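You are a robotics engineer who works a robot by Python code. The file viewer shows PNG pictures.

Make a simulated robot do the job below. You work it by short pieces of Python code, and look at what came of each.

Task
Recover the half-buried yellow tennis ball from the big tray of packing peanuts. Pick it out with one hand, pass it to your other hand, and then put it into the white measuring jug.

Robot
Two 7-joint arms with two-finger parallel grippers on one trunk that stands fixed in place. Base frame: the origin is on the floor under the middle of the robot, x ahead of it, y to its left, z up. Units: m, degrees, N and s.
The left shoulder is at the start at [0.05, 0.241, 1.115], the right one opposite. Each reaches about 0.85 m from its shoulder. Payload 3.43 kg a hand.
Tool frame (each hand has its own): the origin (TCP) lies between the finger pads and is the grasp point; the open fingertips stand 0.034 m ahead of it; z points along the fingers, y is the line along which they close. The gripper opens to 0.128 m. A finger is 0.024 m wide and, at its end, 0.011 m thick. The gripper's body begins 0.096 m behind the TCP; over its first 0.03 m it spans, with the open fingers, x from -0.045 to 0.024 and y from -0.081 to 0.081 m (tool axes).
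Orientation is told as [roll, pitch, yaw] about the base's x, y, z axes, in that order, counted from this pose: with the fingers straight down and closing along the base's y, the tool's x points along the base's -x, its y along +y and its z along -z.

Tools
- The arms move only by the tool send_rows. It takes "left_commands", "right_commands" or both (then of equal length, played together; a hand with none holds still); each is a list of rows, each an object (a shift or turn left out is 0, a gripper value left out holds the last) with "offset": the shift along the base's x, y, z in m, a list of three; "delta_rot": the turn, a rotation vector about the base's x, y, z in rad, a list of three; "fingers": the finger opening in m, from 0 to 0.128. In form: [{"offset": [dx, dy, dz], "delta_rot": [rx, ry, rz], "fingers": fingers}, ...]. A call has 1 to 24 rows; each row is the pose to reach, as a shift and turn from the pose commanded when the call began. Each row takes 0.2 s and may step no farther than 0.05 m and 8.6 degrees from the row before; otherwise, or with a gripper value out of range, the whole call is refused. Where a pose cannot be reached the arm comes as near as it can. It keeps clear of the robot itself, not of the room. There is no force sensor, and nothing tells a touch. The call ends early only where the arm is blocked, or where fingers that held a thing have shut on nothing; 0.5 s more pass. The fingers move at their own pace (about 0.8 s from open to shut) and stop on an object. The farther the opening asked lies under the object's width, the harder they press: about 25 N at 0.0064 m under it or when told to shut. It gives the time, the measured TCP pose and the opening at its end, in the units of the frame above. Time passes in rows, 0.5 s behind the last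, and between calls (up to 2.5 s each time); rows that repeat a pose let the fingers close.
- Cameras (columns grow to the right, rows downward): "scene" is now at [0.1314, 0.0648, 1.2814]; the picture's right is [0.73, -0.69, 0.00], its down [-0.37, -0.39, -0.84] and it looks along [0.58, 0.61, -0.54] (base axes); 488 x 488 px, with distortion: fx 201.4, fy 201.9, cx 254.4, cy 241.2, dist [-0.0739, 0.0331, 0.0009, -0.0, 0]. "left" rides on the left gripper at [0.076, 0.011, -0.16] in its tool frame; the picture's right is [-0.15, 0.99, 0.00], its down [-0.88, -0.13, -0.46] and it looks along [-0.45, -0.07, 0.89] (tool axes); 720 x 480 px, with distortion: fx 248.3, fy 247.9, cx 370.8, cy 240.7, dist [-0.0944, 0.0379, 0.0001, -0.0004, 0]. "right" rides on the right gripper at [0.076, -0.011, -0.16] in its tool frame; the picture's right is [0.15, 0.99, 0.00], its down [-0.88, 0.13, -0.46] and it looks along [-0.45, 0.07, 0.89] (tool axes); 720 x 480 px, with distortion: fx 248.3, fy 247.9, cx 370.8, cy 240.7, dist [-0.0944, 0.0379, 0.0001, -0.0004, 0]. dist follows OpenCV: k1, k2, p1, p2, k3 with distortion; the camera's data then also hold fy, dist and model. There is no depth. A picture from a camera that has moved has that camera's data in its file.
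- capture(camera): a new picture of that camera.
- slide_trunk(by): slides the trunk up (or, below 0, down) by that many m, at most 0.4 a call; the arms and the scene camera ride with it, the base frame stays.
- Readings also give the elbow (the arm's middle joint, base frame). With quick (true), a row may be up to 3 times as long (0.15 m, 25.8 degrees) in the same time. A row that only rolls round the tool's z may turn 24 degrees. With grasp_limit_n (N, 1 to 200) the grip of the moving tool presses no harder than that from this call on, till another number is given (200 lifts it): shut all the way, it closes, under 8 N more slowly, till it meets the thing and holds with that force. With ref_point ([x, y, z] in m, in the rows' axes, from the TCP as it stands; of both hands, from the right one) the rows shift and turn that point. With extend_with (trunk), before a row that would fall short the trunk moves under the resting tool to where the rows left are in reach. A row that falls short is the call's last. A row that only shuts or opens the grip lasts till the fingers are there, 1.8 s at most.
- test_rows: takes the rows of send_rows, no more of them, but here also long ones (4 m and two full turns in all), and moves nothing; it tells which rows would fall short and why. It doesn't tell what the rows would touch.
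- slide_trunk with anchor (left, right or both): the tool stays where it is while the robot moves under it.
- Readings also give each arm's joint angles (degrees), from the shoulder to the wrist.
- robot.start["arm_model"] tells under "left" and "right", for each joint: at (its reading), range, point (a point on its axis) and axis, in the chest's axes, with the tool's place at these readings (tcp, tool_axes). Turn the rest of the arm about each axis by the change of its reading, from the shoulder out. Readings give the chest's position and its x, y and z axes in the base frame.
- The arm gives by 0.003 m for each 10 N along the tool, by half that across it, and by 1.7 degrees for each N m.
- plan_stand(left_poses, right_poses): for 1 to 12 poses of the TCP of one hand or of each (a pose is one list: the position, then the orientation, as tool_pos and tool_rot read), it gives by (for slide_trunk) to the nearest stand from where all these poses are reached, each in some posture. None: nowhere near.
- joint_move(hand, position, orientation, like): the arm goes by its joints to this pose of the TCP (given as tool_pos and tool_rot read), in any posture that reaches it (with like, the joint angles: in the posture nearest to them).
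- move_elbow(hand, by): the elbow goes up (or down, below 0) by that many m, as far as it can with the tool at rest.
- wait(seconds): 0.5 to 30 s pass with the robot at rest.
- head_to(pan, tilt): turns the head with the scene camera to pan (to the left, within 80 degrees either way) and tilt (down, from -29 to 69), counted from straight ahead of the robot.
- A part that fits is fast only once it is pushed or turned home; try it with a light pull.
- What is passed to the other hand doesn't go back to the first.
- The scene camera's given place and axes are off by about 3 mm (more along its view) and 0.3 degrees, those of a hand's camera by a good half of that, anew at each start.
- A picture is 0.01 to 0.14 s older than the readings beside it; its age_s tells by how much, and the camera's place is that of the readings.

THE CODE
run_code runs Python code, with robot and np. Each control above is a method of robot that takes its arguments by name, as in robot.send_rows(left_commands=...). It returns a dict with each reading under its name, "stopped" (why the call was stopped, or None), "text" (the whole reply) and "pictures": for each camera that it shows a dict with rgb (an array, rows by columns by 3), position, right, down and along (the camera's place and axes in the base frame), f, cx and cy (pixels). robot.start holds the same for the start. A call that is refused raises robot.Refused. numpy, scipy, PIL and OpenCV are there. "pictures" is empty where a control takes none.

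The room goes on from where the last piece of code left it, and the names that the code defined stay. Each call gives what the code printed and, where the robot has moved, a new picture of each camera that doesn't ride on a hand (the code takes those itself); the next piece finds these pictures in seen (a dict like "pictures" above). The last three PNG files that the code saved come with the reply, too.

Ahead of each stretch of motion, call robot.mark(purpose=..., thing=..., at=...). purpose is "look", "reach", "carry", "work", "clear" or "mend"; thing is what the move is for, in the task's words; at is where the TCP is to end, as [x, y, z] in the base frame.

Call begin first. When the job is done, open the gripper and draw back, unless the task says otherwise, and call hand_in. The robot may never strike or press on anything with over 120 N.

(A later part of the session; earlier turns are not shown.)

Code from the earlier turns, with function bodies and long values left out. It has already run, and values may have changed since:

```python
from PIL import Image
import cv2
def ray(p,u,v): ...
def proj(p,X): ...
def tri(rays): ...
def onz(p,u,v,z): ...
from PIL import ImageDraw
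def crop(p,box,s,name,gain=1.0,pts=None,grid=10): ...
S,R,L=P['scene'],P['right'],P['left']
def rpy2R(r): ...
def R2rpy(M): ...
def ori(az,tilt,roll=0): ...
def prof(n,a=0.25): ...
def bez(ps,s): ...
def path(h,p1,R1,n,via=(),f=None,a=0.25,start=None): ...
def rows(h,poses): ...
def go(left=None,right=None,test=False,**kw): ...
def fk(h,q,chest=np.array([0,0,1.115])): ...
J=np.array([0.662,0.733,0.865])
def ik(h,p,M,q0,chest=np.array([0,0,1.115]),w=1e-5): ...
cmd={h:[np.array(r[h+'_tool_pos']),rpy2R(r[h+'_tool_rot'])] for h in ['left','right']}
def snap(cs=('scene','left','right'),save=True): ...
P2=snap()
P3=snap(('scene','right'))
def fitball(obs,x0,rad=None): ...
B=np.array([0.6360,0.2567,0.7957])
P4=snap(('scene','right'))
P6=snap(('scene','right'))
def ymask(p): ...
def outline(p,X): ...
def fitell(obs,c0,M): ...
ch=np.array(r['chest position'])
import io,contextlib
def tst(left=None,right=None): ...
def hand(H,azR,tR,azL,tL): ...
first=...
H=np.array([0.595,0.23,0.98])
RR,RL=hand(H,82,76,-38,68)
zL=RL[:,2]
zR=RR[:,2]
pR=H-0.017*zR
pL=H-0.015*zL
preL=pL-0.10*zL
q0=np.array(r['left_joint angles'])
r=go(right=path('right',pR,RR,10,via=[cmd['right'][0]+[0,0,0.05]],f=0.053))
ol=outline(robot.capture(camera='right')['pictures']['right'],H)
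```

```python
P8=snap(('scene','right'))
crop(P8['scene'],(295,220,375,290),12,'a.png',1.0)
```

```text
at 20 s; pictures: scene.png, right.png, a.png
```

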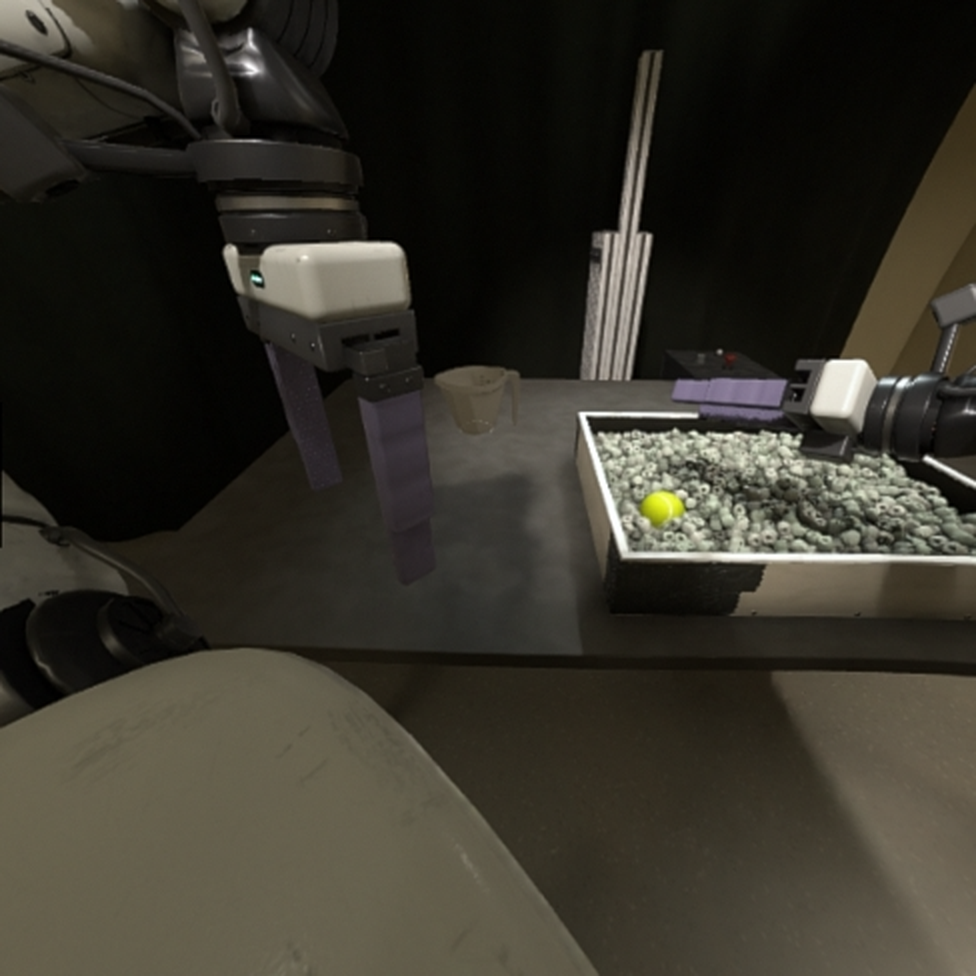

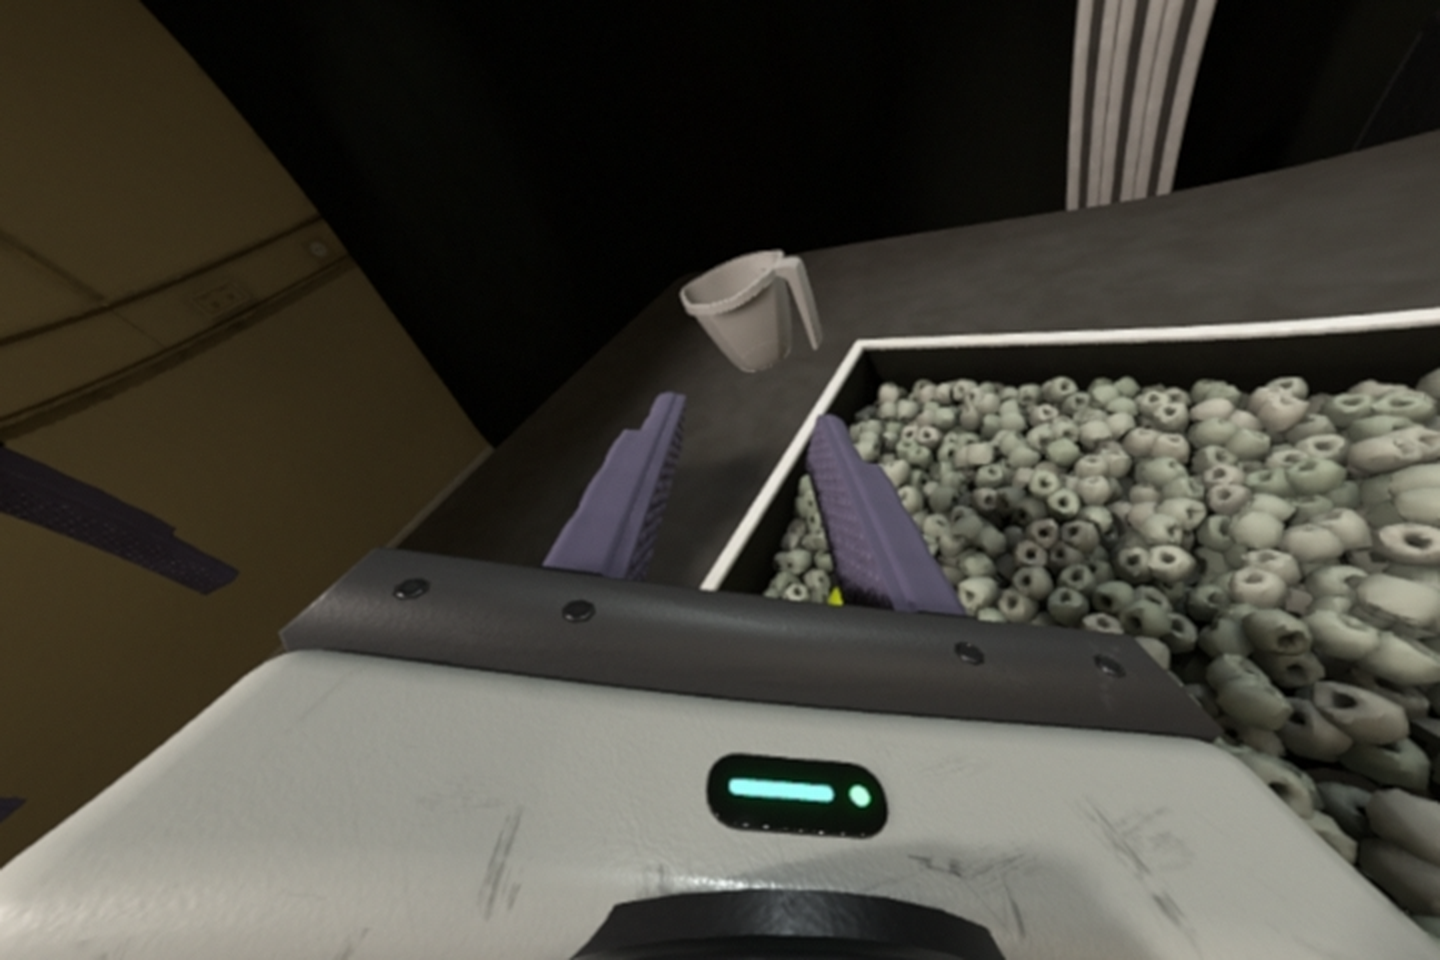

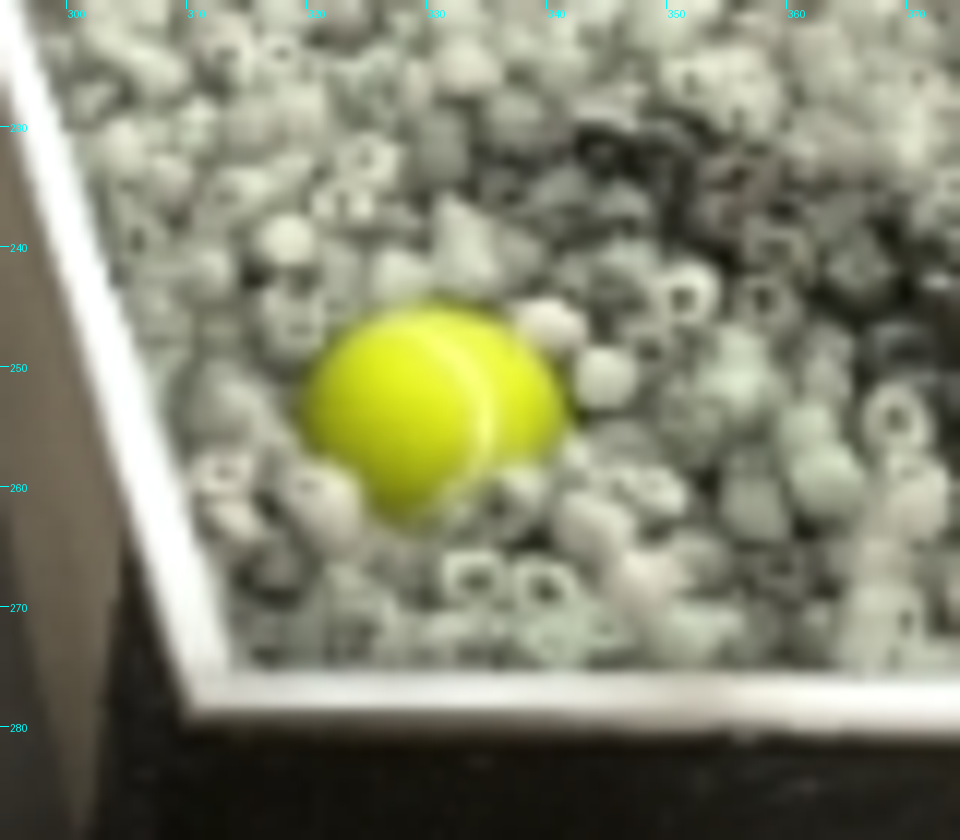

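```python
P9=snap(('scene','right'),save=False)
crop(P9['scene'],(295,220,375,290),12,'a.png',1.0)
crop(P9['right'],(390,270,450,320),14,'b.png',1.0)
o8=(P8['scene'],[(319.7,253.5),(321.5,249.3),(325,246),(330.5,244.6),(336,246),(340,249.8),(341.7,253.5)])
for rad in [0.0315,0.0325,0.0335]: print(fitball([o8],B,rad))
print(fitball([o8,(P8['right'],[(414,300),(418.5,293.5)])],np.array([0.6,0.24,0.81])))
```

```text
(array([0.6253, 0.2554, 0.796 ]), array([ 0. , -0.1,  0. ,  0. ,  0. , -0.1,  0.1]))
(array([0.6409, 0.2614, 0.7847]), array([ 0. , -0.1,  0. ,  0. ,  0. , -0.1,  0.1]))
(array([0.6566, 0.2675, 0.7734]), array([ 0. , -0.1,  0. ,  0. ,  0. , -0.1,  0.1]))
(array([0.6259, 0.2549, 0.7943, 0.0321]), array([ 0. ,  0.1,  0.3,  0.3,  0.2, -0.1, -0.1,  0.5, -0.8]))
at 20 s; pictures: a.png, b.png
```

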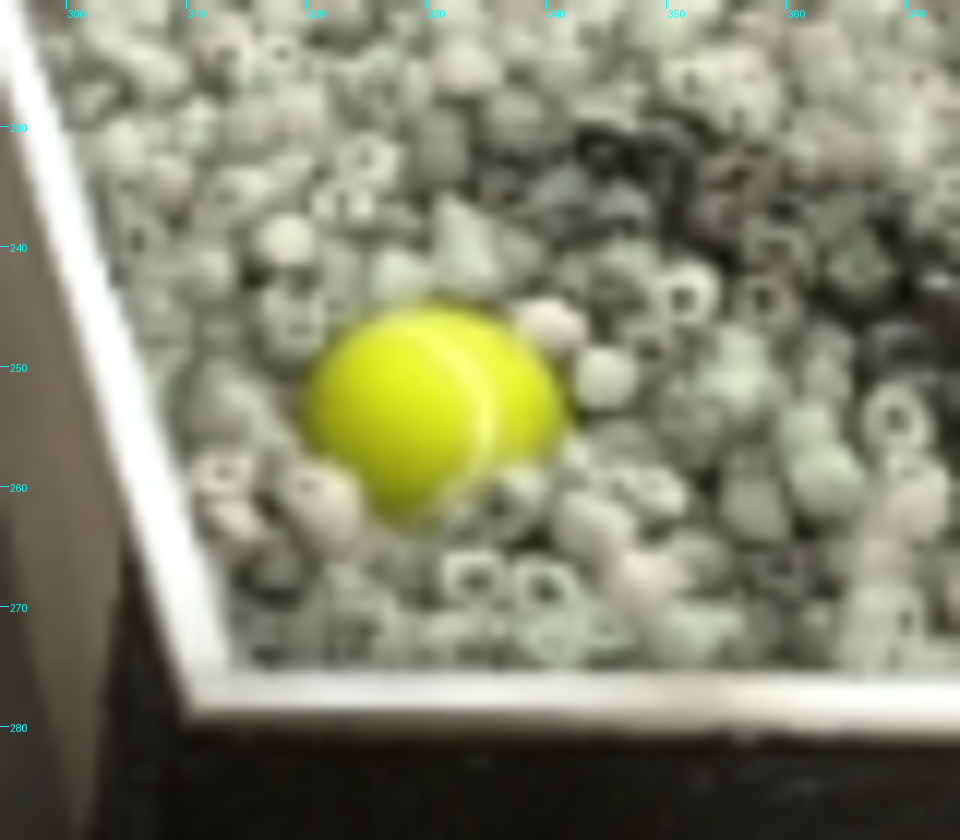

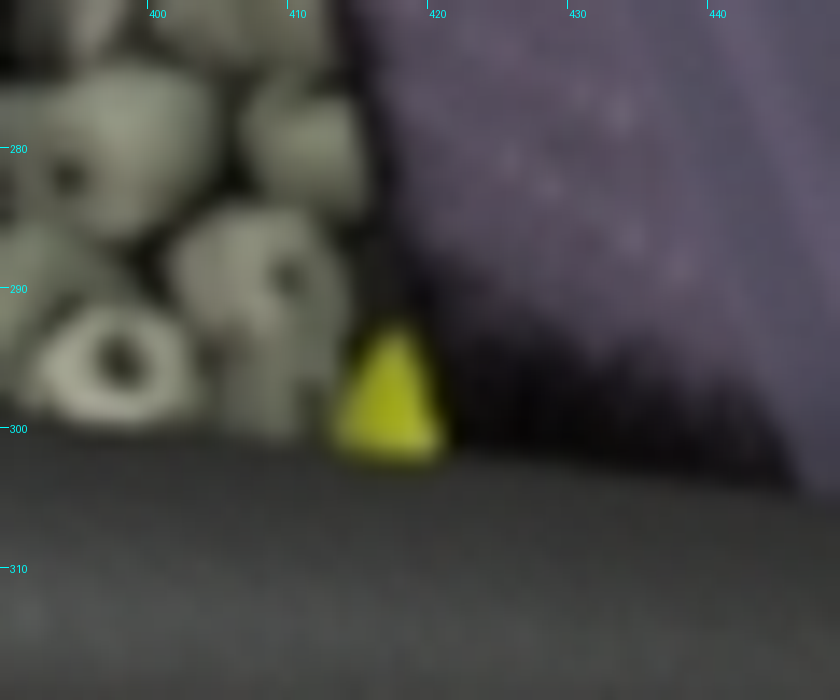

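```python
B=np.array([0.626,0.255,0.795])
Rg=ori(49,50);pg=B-0.015*Rg[:,2];pre=pg-0.07*Rg[:,2]+[0,0,0.012]
robot.mark(purpose='mend',thing='yellow tennis ball',at=pre.tolist())
r=go(right=path('right',pre,Rg,10,via=[pre-0.04*Rg[:,2]+[0,0,0.025]],f=0.073))
P10=snap(('right',))
R10=P10['right']
ol=outline(R10,B)
crop(R10,(320,150,440,260),10,'a.png',1.2,pts=ol)
print(ol)
```

```text
right max step 0.0189 5.53
t: 22.1
left_tool_pos: [0.2128, 0.3058, 1.0017]
left_tool_rot: [0.0, 0.0, 0.1]
left_width: 0.1279
left_joint angles: [22.3, 120.9, 24.8, 127.4, -35.5, 104.5, -134.4]
left_elbow: [0.0023, 0.5044, 1.1473]
right_tool_pos: [0.5836, 0.2073, 0.8617]
right_tool_rot: [0.1, 50.0, -130.8]
right_width: 0.0738
right_joint angles: [111.2, -5.6, -114.8, 71.4, -91.3, 28.5, 40.2]
right_elbow: [0.3383, -0.1927, 1.0896]
right joints allow a turn about the tool's z of: [130.0, -210.0]
trunk travel left (down, up): [-0.156, 0.245]
chest position: [0.0002, -0.0005, 0.9864]
chest axes: [[1.0, 0.0, 0.0], [0.0, 1.0, -0.0001], [0.0, 0.0001, 1.0]]
head pan, tilt: [46.5, 32.7]
[[368. 174.]
 [377. 175.]
 [385. 179.]
 [391. 185.]
 [398. 196.]
 [398. 199.]
 [395. 218.]
 [392. 223.]
 [376. 232.]
 [374. 232.]
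 [348. 231.]
 [343. 224.]
 [336. 212.]
 [335. 206.]
 [335. 204.]
 [338. 193.]
 [343. 186.]
 [349. 180.]
 [354. 177.]
 [363. 174.]]
at 22 s; pictures: scene, right.png, a.png
```

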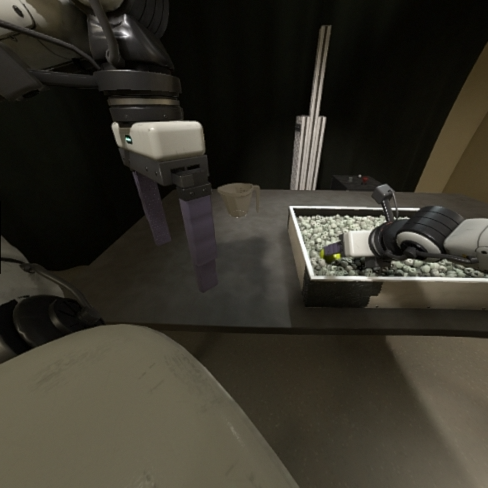

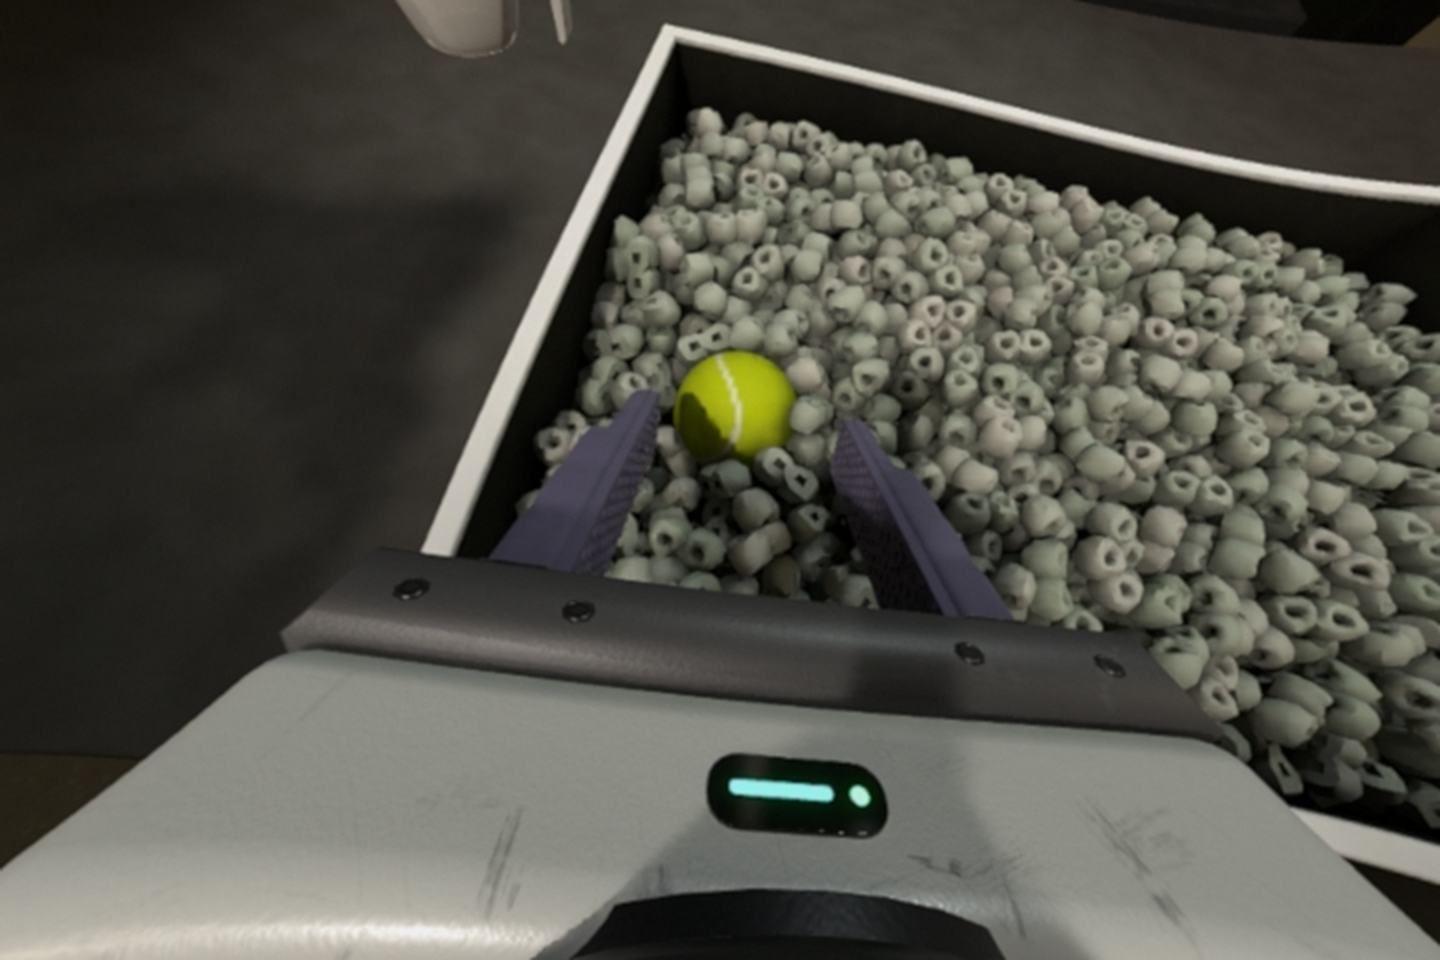

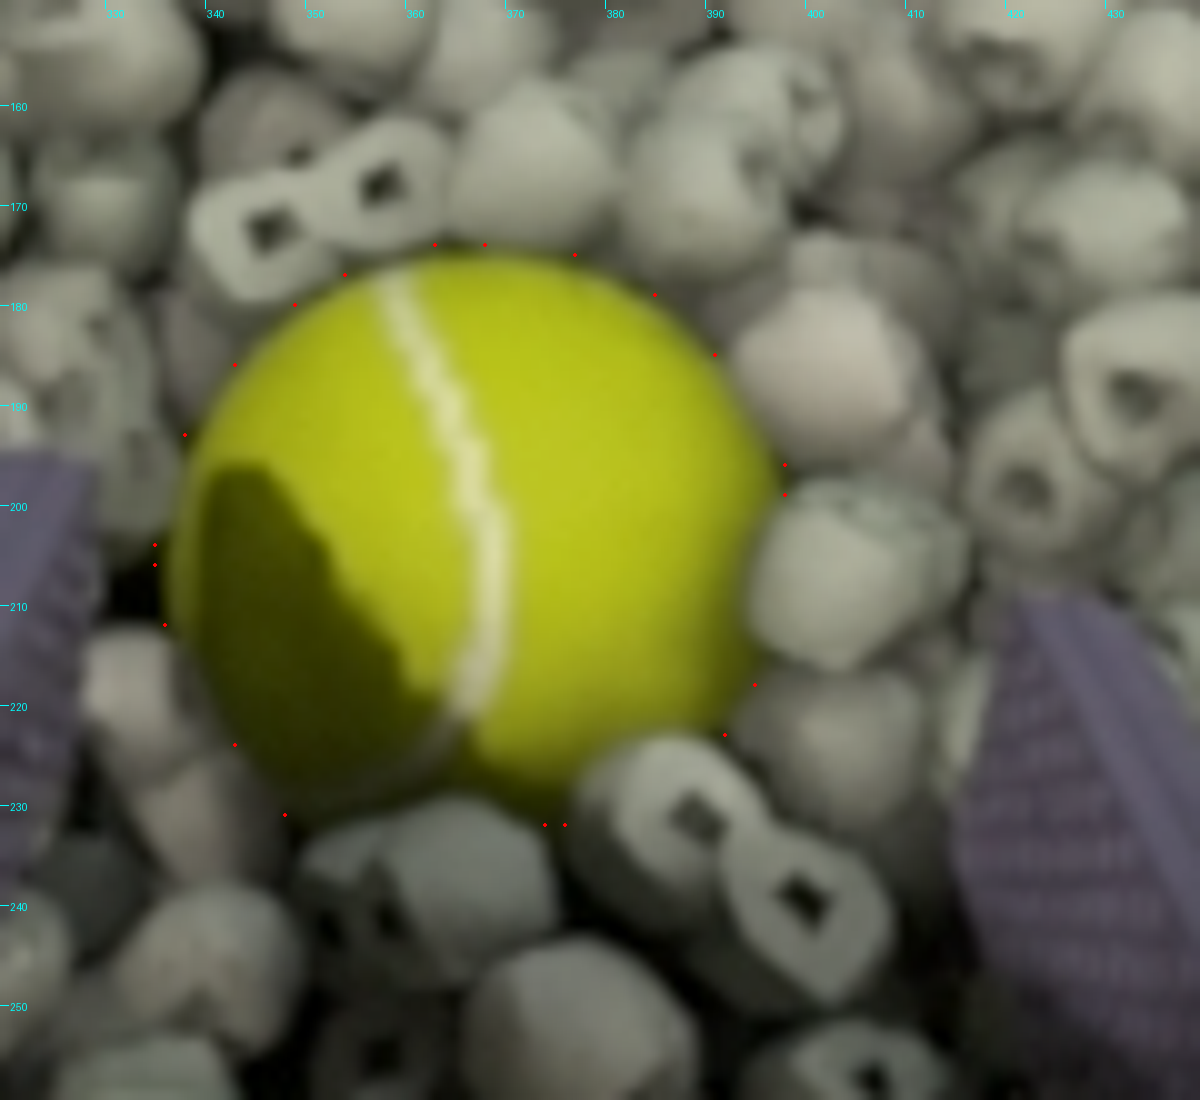

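```python
o10=(R10,[(336,205),(338.7,193.3),(343.4,186),(349.3,180.3),(354,177.5),(363,174.7),(368,174.5),(377,175.6),(384.7,179.5),(390.7,185.3),(397.5,196)])
x,e=fitball([o10,o8],B);print(x,e)
b,e=fitball([o10],B,0.0323);print(b)
def yoff(q,pp,MM):
    ys=[]
    for uv in [(205,294.3),(289,305),(484.5,326.5),(554,333)]:
        o,d=ray(q,*uv);o=MM.T@(o-pp);d=MM.T@d;ys.append((o+d*(0.022-o[0])/d[0])[1])
    return np.mean(ys)
yo=yoff(R10,*cmd['right']);print(yo)
assert np.linalg.norm(b-B)<0.012
Bc=b-yo*Rg[:,1]
pg=Bc-0.013*Rg[:,2]+0.001*Rg[:,0];print(pg)
assert pg[2]>0.801
robot.mark(purpose='mend',thing='yellow tennis ball',at=pg.tolist())
r=go(right=path('right',pg,Rg,11,via=[pg-0.055*Rg[:,2]+0.004*Rg[:,0],pg-0.02*Rg[:,2]],f=0.073))
P11=snap(('right',),save=False)
crop(P11['right'],(290,160,460,310),7,'a.png',1.4)
```

```text
[0.6212 0.2534 0.7973 0.0324] [ 0.2  0.1 -0.2 -0.  -0.   0.  -0.1  0.3  0.1 -0.3  0.2 -0.3 -0.2  0.1
  0.1  0.  -0.2 -0.2]
[0.6204 0.2525 0.7991]
0.0021101183709147237
[0.6127 0.2469 0.8082]
right max step 0.0099 0.0
t: 24.6
left_tool_pos: [0.2128, 0.3057, 1.0017]
left_tool_rot: [0.0, 0.0, 0.1]
left_width: 0.1279
left_joint angles: [22.3, 120.9, 24.8, 127.4, -35.5, 104.4, -134.4]
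left_elbow: [0.0023, 0.5044, 1.1473]
right_tool_pos: [0.6131, 0.2479, 0.8082]
right_tool_rot: [0.0, 50.0, -130.9]
right_width: 0.0733
right_joint angles: [99.1, -15.8, -113.4, 50.9, -87.2, 28.5, 26.8]
right_elbow: [0.3407, -0.1428, 1.0236]
right joints allow a turn about the tool's z of: [130.0, -200.0]
trunk travel left (down, up): [-0.156, 0.245]
chest position: [0.0002, -0.0005, 0.9864]
chest axes: [[1.0, 0.0, 0.0], [0.0, 1.0, 0.0], [0.0, 0.0, 1.0]]
head pan, tilt: [46.5, 32.7]
at 25 s; pictures: scene, a.png
```

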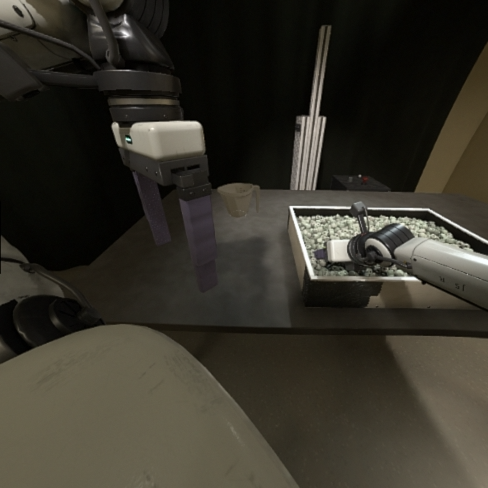

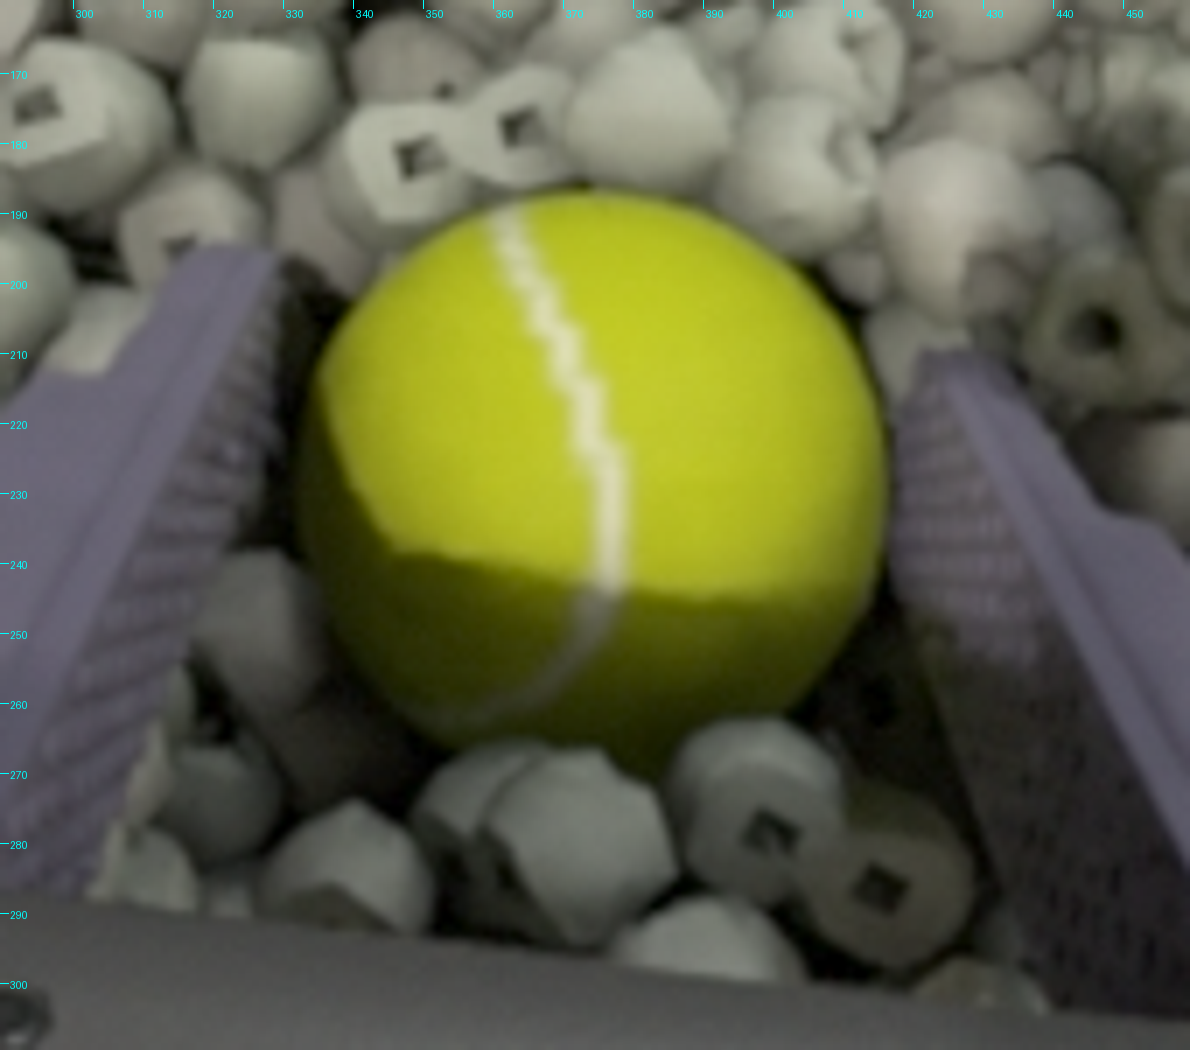

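```python
p,M=cmd['right']
r=go(right=[(p,M,0.0)],grasp_limit_n=10)
assert 0.045<r['right_width']<0.066
p1=p+np.array([-0.006,-0.014,0.09])
robot.mark(purpose='carry',thing='yellow tennis ball',at=p1.tolist())
r=go(right=path('right',p1,M,10,via=[p+[-0.001,-0.001,0.04]]))
P12=snap(('scene','right'),save=False)
crop(P12['right'],(270,160,480,320),6,'a.png',1.4)
crop(P12['scene'],(290,170,410,290),8,'b.png',1.2)
```

```text
right max step 0 0
t: 28.4
left_tool_pos: [0.2128, 0.3057, 1.0017]
left_tool_rot: [0.0, 0.0, 0.1]
left_width: 0.1279
left_joint angles: [22.3, 120.9, 24.8, 127.4, -35.5, 104.4, -134.4]
left_elbow: [0.0023, 0.5044, 1.1473]
right_tool_pos: [0.6118, 0.2474, 0.8083]
right_tool_rot: [0.0, 50.1, -130.9]
right_width: 0.0608
right_joint angles: [99.1, -15.8, -113.6, 51.0, -87.4, 28.3, 27.3]
right_elbow: [0.3407, -0.1428, 1.0236]
right joints allow a turn about the tool's z of: [130.0, -200.0]
trunk travel left (down, up): [-0.156, 0.245]
chest position: [0.0002, -0.0005, 0.9864]
chest axes: [[1.0, 0.0, 0.0], [0.0, 1.0, 0.0], [0.0, 0.0, 1.0]]
head pan, tilt: [46.5, 32.7]
right max step 0.0128 0
t: 31.4
left_tool_pos: [0.2129, 0.3058, 1.0017]
left_tool_rot: [0.0, 0.0, 0.1]
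left_width: 0.1279
left_joint angles: [22.3, 120.9, 24.8, 127.4, -35.5, 104.4, -134.4]
left_elbow: [0.0023, 0.5044, 1.1473]
right_tool_pos: [0.6077, 0.2344, 0.8984]
right_tool_rot: [0.2, 50.0, -130.8]
right_width: 0.0539
right_joint angles: [107.9, -11.5, -106.7, 55.7, -82.5, 36.4, 24.2]
right_elbow: [0.3356, -0.1605, 1.0722]
right joints allow a turn about the tool's z of: [150.0, -190.0]
trunk travel left (down, up): [-0.156, 0.245]
chest position: [0.0002, -0.0005, 0.9864]
chest axes: [[1.0, 0.0, -0.0001], [0.0, 1.0, 0.0], [0.0001, 0.0, 1.0]]
head pan, tilt: [46.5, 32.7]
at 31 s; pictures: scene, a.png, b.png
```

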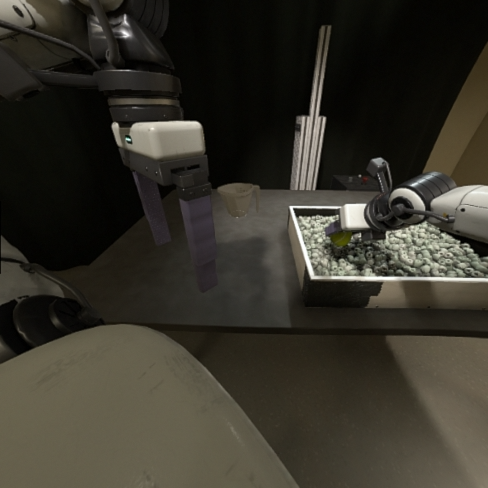

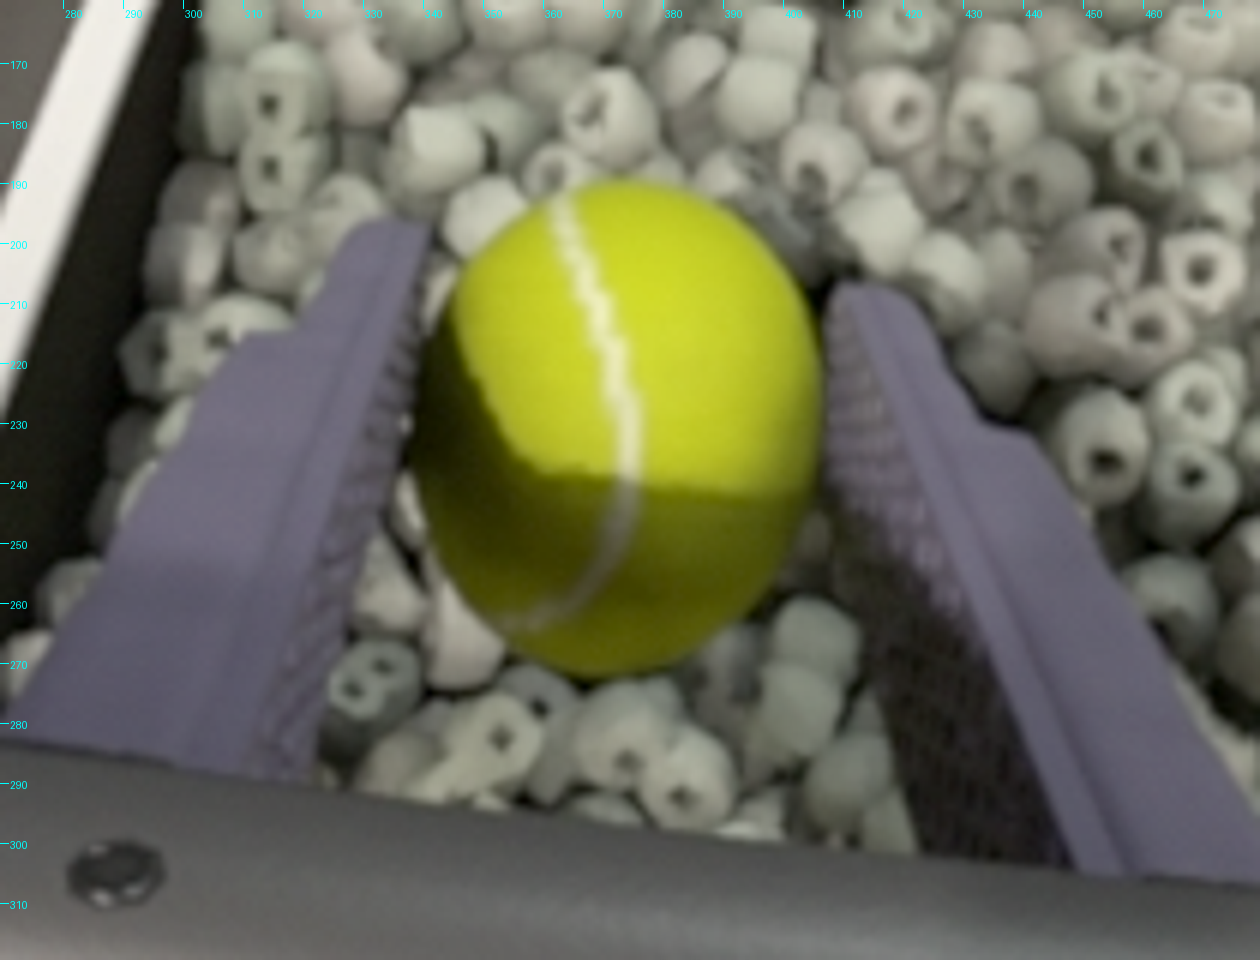

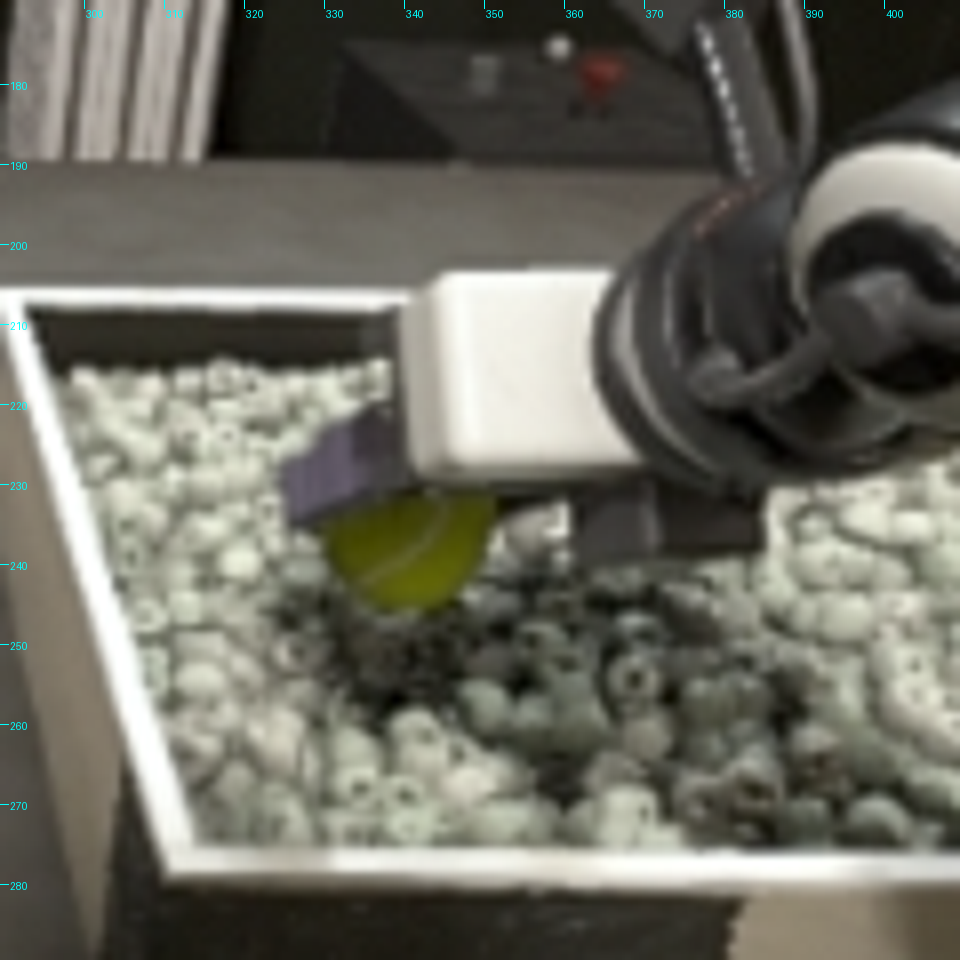

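```python
robot.mark(purpose='carry',thing='yellow tennis ball',at=pR.tolist())
r=go(right=path('right',pR,RR,11,via=[cmd['right'][0]+[0,0,0.05]]))
assert r['stopped'] is None and 0.045<r['right_width']<0.064
ol=outline(robot.capture(camera='right')['pictures']['right'],H);print(cv2.fitEllipse(ol.astype(np.float32)))
assert np.linalg.norm(np.array(cv2.fitEllipse(ol.astype(np.float32))[0])-[374,230])<12
robot.mark(purpose='reach',thing='yellow tennis ball',at=preL.tolist())
r=robot.joint_move(hand='left',position=preL.tolist(),orientation=R2rpy(RL).tolist(),like=[68,85,-42,113.7,-70.5,47,-74.5]);print(r['text'])
cmd['left']=[preL.copy(),RL.copy()]
P13=snap()
```

```text
right max step 0.0113 5.03
t: 34.0
left_tool_pos: [0.2128, 0.3058, 1.0017]
left_tool_rot: [0.0, 0.0, 0.1]
left_width: 0.1279
left_joint angles: [22.3, 120.9, 24.8, 127.4, -35.5, 104.5, -134.4]
left_elbow: [0.0023, 0.5044, 1.1473]
right_tool_pos: [0.5912, 0.2158, 0.9858]
right_tool_rot: [-63.7, 56.9, -165.7]
right_width: 0.0517
right_joint angles: [87.1, 0.7, -70.8, 53.8, -54.9, 41.3, -18.8]
right_elbow: [0.3592, -0.2261, 0.9766]
right joints allow a turn about the tool's z of: [230.0, -160.0]
trunk travel left (down, up): [-0.156, 0.245]
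chest position: [0.0002, -0.0004, 0.9864]
chest axes: [[1.0, 0.0, 0.0], [0.0, 1.0, -0.0001], [0.0, 0.0001, 1.0]]
head pan, tilt: [46.5, 32.7]
((372.2391357421875, 230.76820373535156), (69.54413604736328, 85.69184875488281), 7.902586460113525)
t: 36.3
left_tool_pos: [0.5118, 0.2971, 1.0209]
left_tool_rot: [-65.7, 23.7, 62.1]
left_width: 0.1279
left_joint angles: [6.5, 106.9, 6.3, 113.5, -43.1, 30.1, -92.6]
left_elbow: [0.0592, 0.5342, 1.0772]
right_tool_pos: [0.5914, 0.2157, 0.9854]
right_tool_rot: [-64.4, 56.4, -166.2]
right_width: 0.0517
right_joint angles: [86.9, 0.6, -70.6, 53.7, -54.7, 41.3, -18.8]
right_elbow: [0.3593, -0.2263, 0.975]
trunk travel left (down, up): [-0.156, 0.245]
chest position: [0.0002, -0.0005, 0.9858]
chest axes: [[1.0, 0.0, 0.0], [0.0, 1.0, 0.0], [0.0, 0.0, 1.0]]
head pan, tilt: [46.5, 32.7]
at 36 s; pictures: scene, scene.png, left.png, right.png
```

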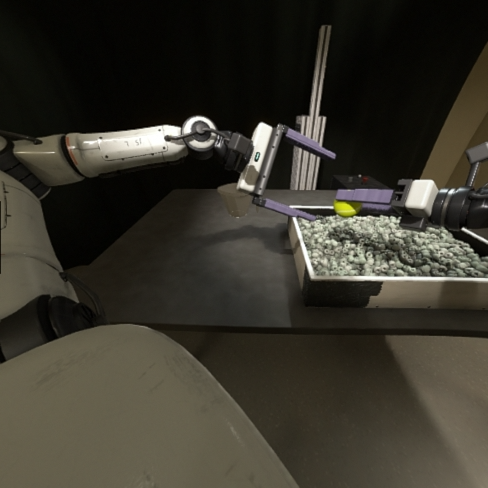

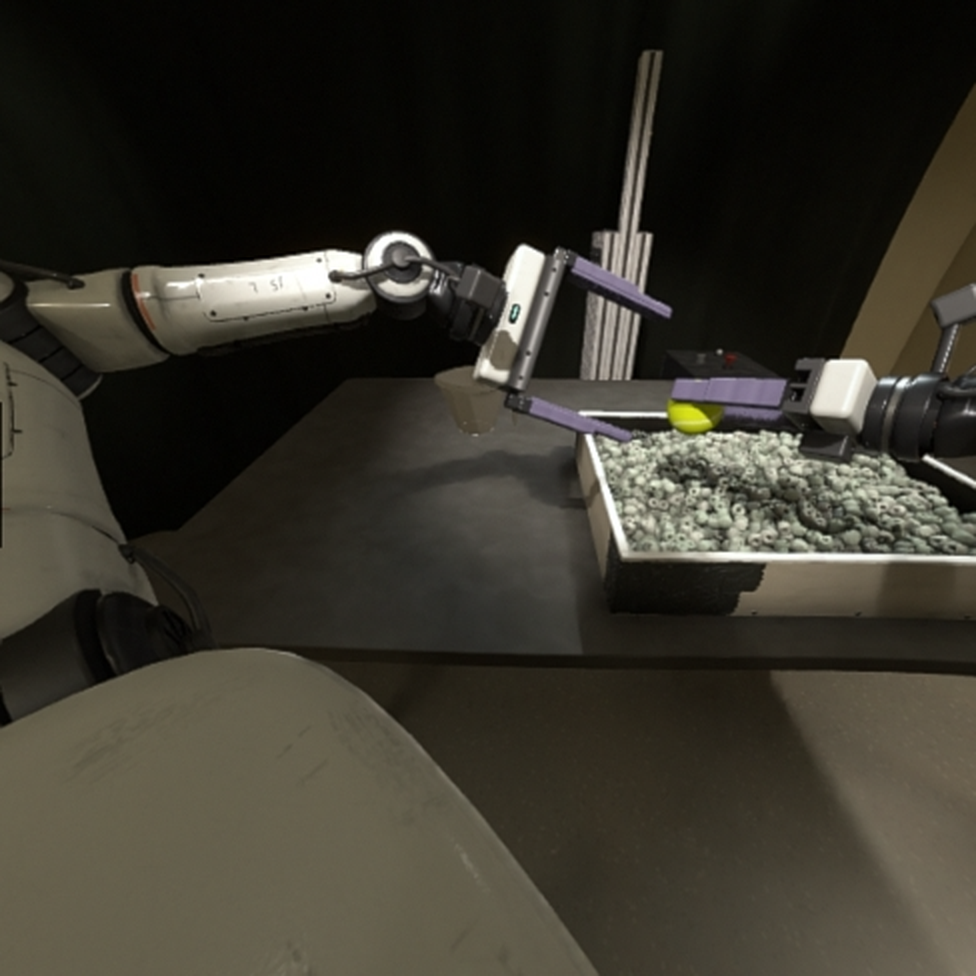

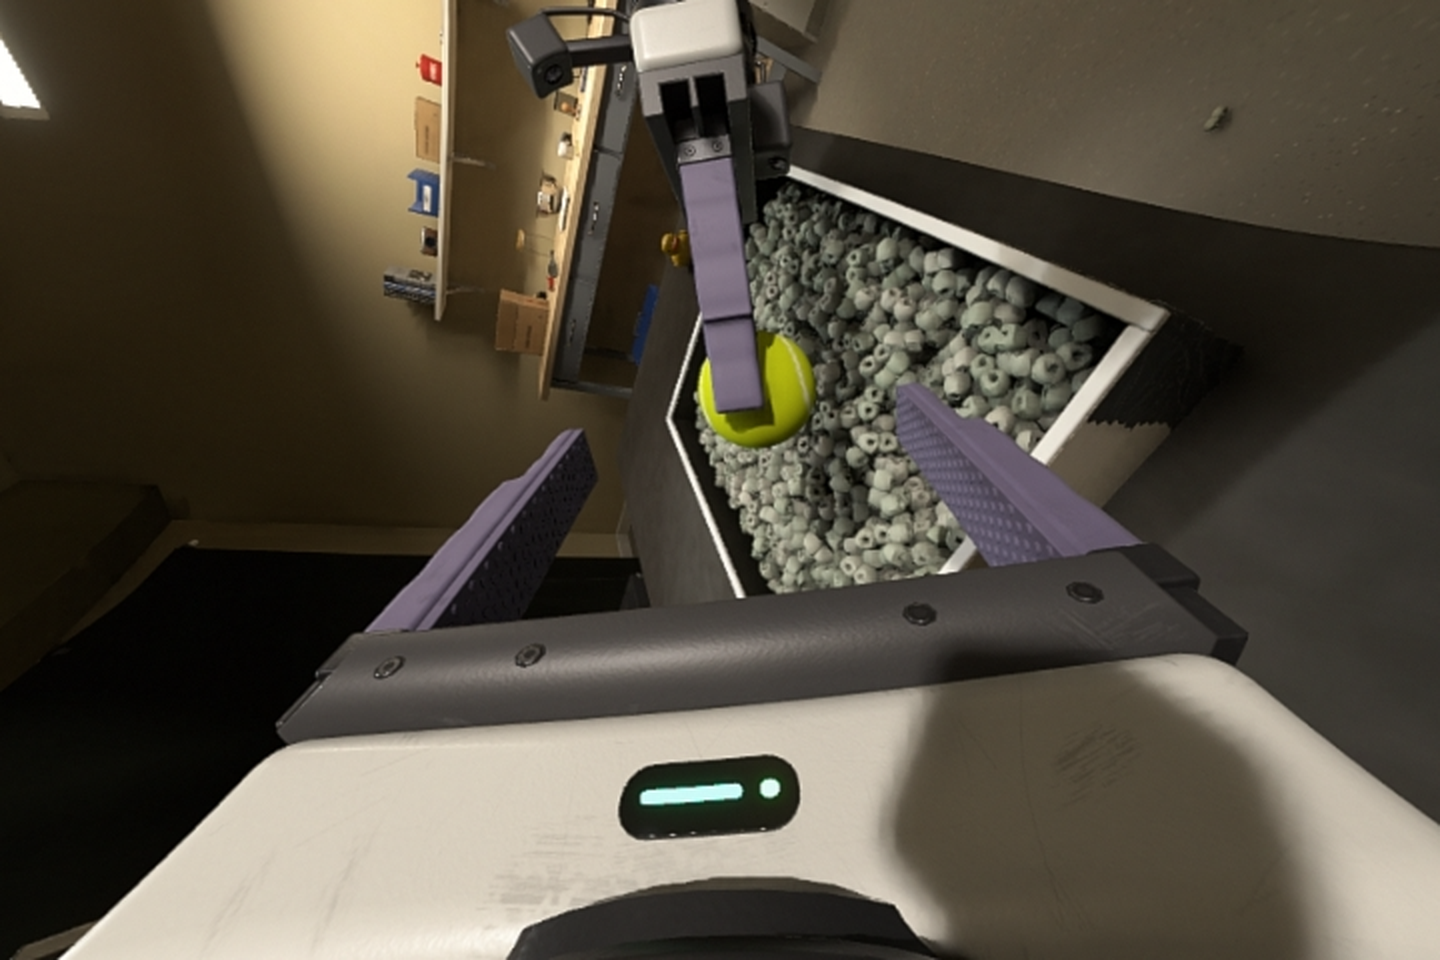

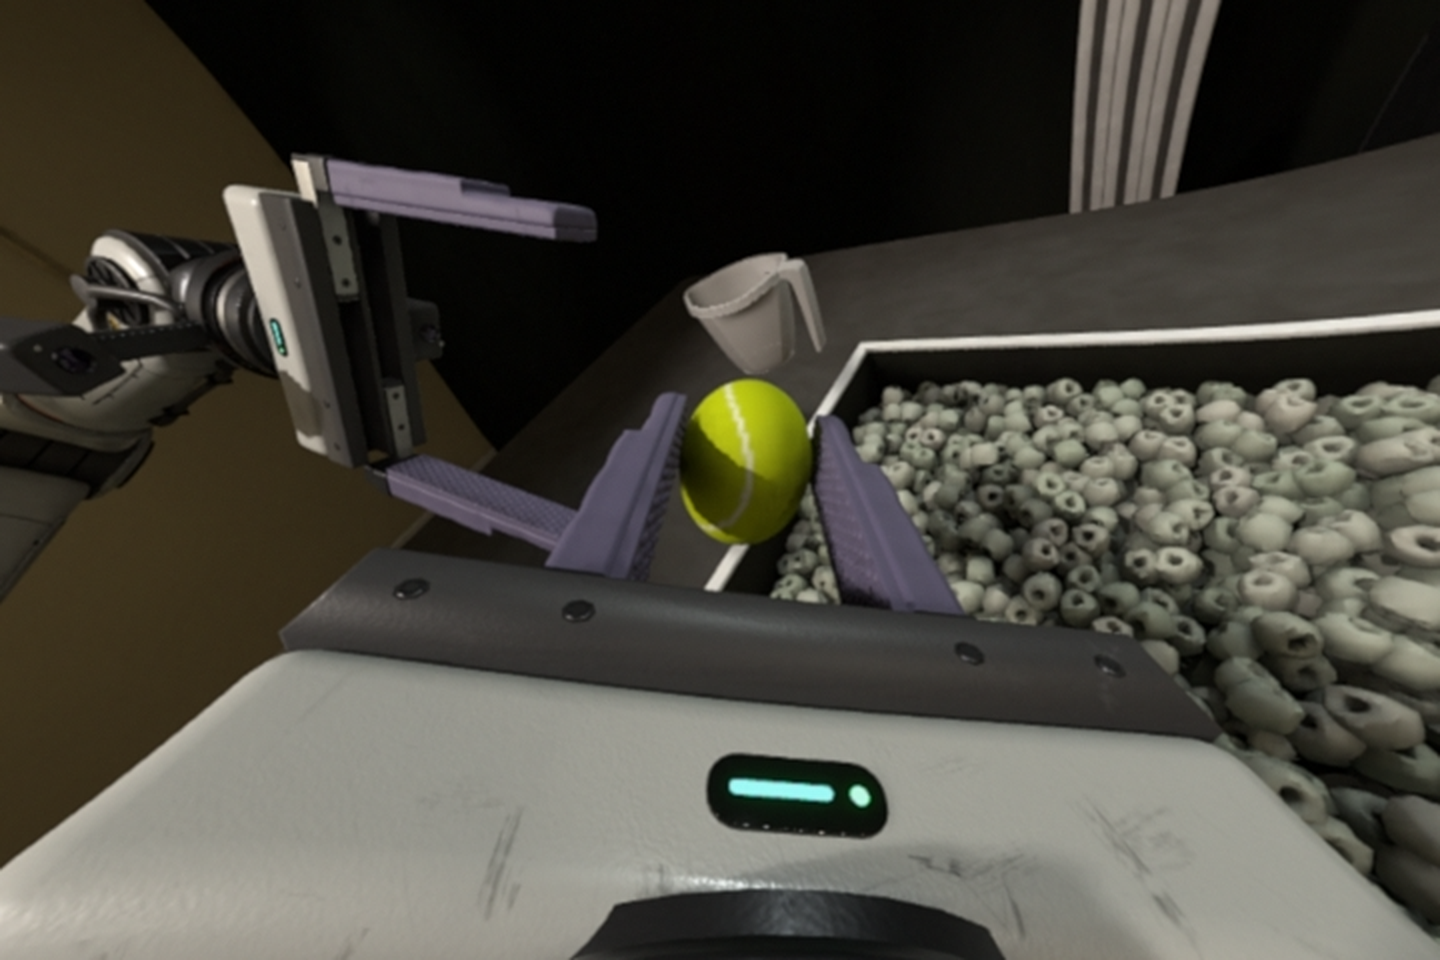

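```python
L13=P13['left']
X=onz(L13,608,59,0.008);print(X)
ims=[]
for nm,q in [('L13',L13),('R1',R),('L1',L),('R2',P2['right']),('L2',P2['left']),('S1',S),('S2',P2['scene']),('S3',P3['scene']),('S4',P4['scene']),('S6',P6['scene']),('S9',P9['scene']),('S12',P12['scene']),('S13',P13['scene'])]:
    u,v=proj(q,X)[0];print(nm,round(u),round(v))
    a=(np.clip(q['rgb']/255.,0,1)**(1/1.7)*255).astype(np.uint8)
    im=Image.fromarray(a).crop((int(u)-25,int(v)-25,int(u)+25,int(v)+25)).resize((280,280),Image.BICUBIC);ImageDraw.Draw(im).text((4,4),nm,fill='cyan');ims.append(im)
W=Image.new('RGB',(1400,840))
for i,im in enumerate(ims):W.paste(im,(280*(i%5),280*(i//5)))
W.save('a.png')
olL=outline(L13,H);olR=outline(P13['right'],H)
crop(L13,(330,140,430,240),9,'b.png',1.0,pts=olL)
print(olL)
```

```text
[ 0.6272 -0.4512  0.008 ]
L13 608 59
R1 262 174
L1 252 232
R2 251 179
L2 242 241
S1 521 649
S2 568 674
S3 568 673
S4 568 673
S6 568 673
S9 568 674
S12 568 673
S13 568 674
[[382. 165.]
 [388. 166.]
 [396. 170.]
 [406. 180.]
 [407. 188.]
 [408. 197.]
 [408. 199.]
 [405. 209.]
 [404. 211.]
 [398. 216.]
 [393. 219.]
 [389. 221.]
 [384. 223.]
 [371. 223.]
 [364. 220.]
 [362. 219.]
 [359. 217.]
 [356. 214.]
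 [349. 202.]
 [346. 195.]
 [346. 189.]
 [347. 184.]
 [349. 179.]
 [379. 165.]]
at 36 s; pictures: a.png, b.png
```

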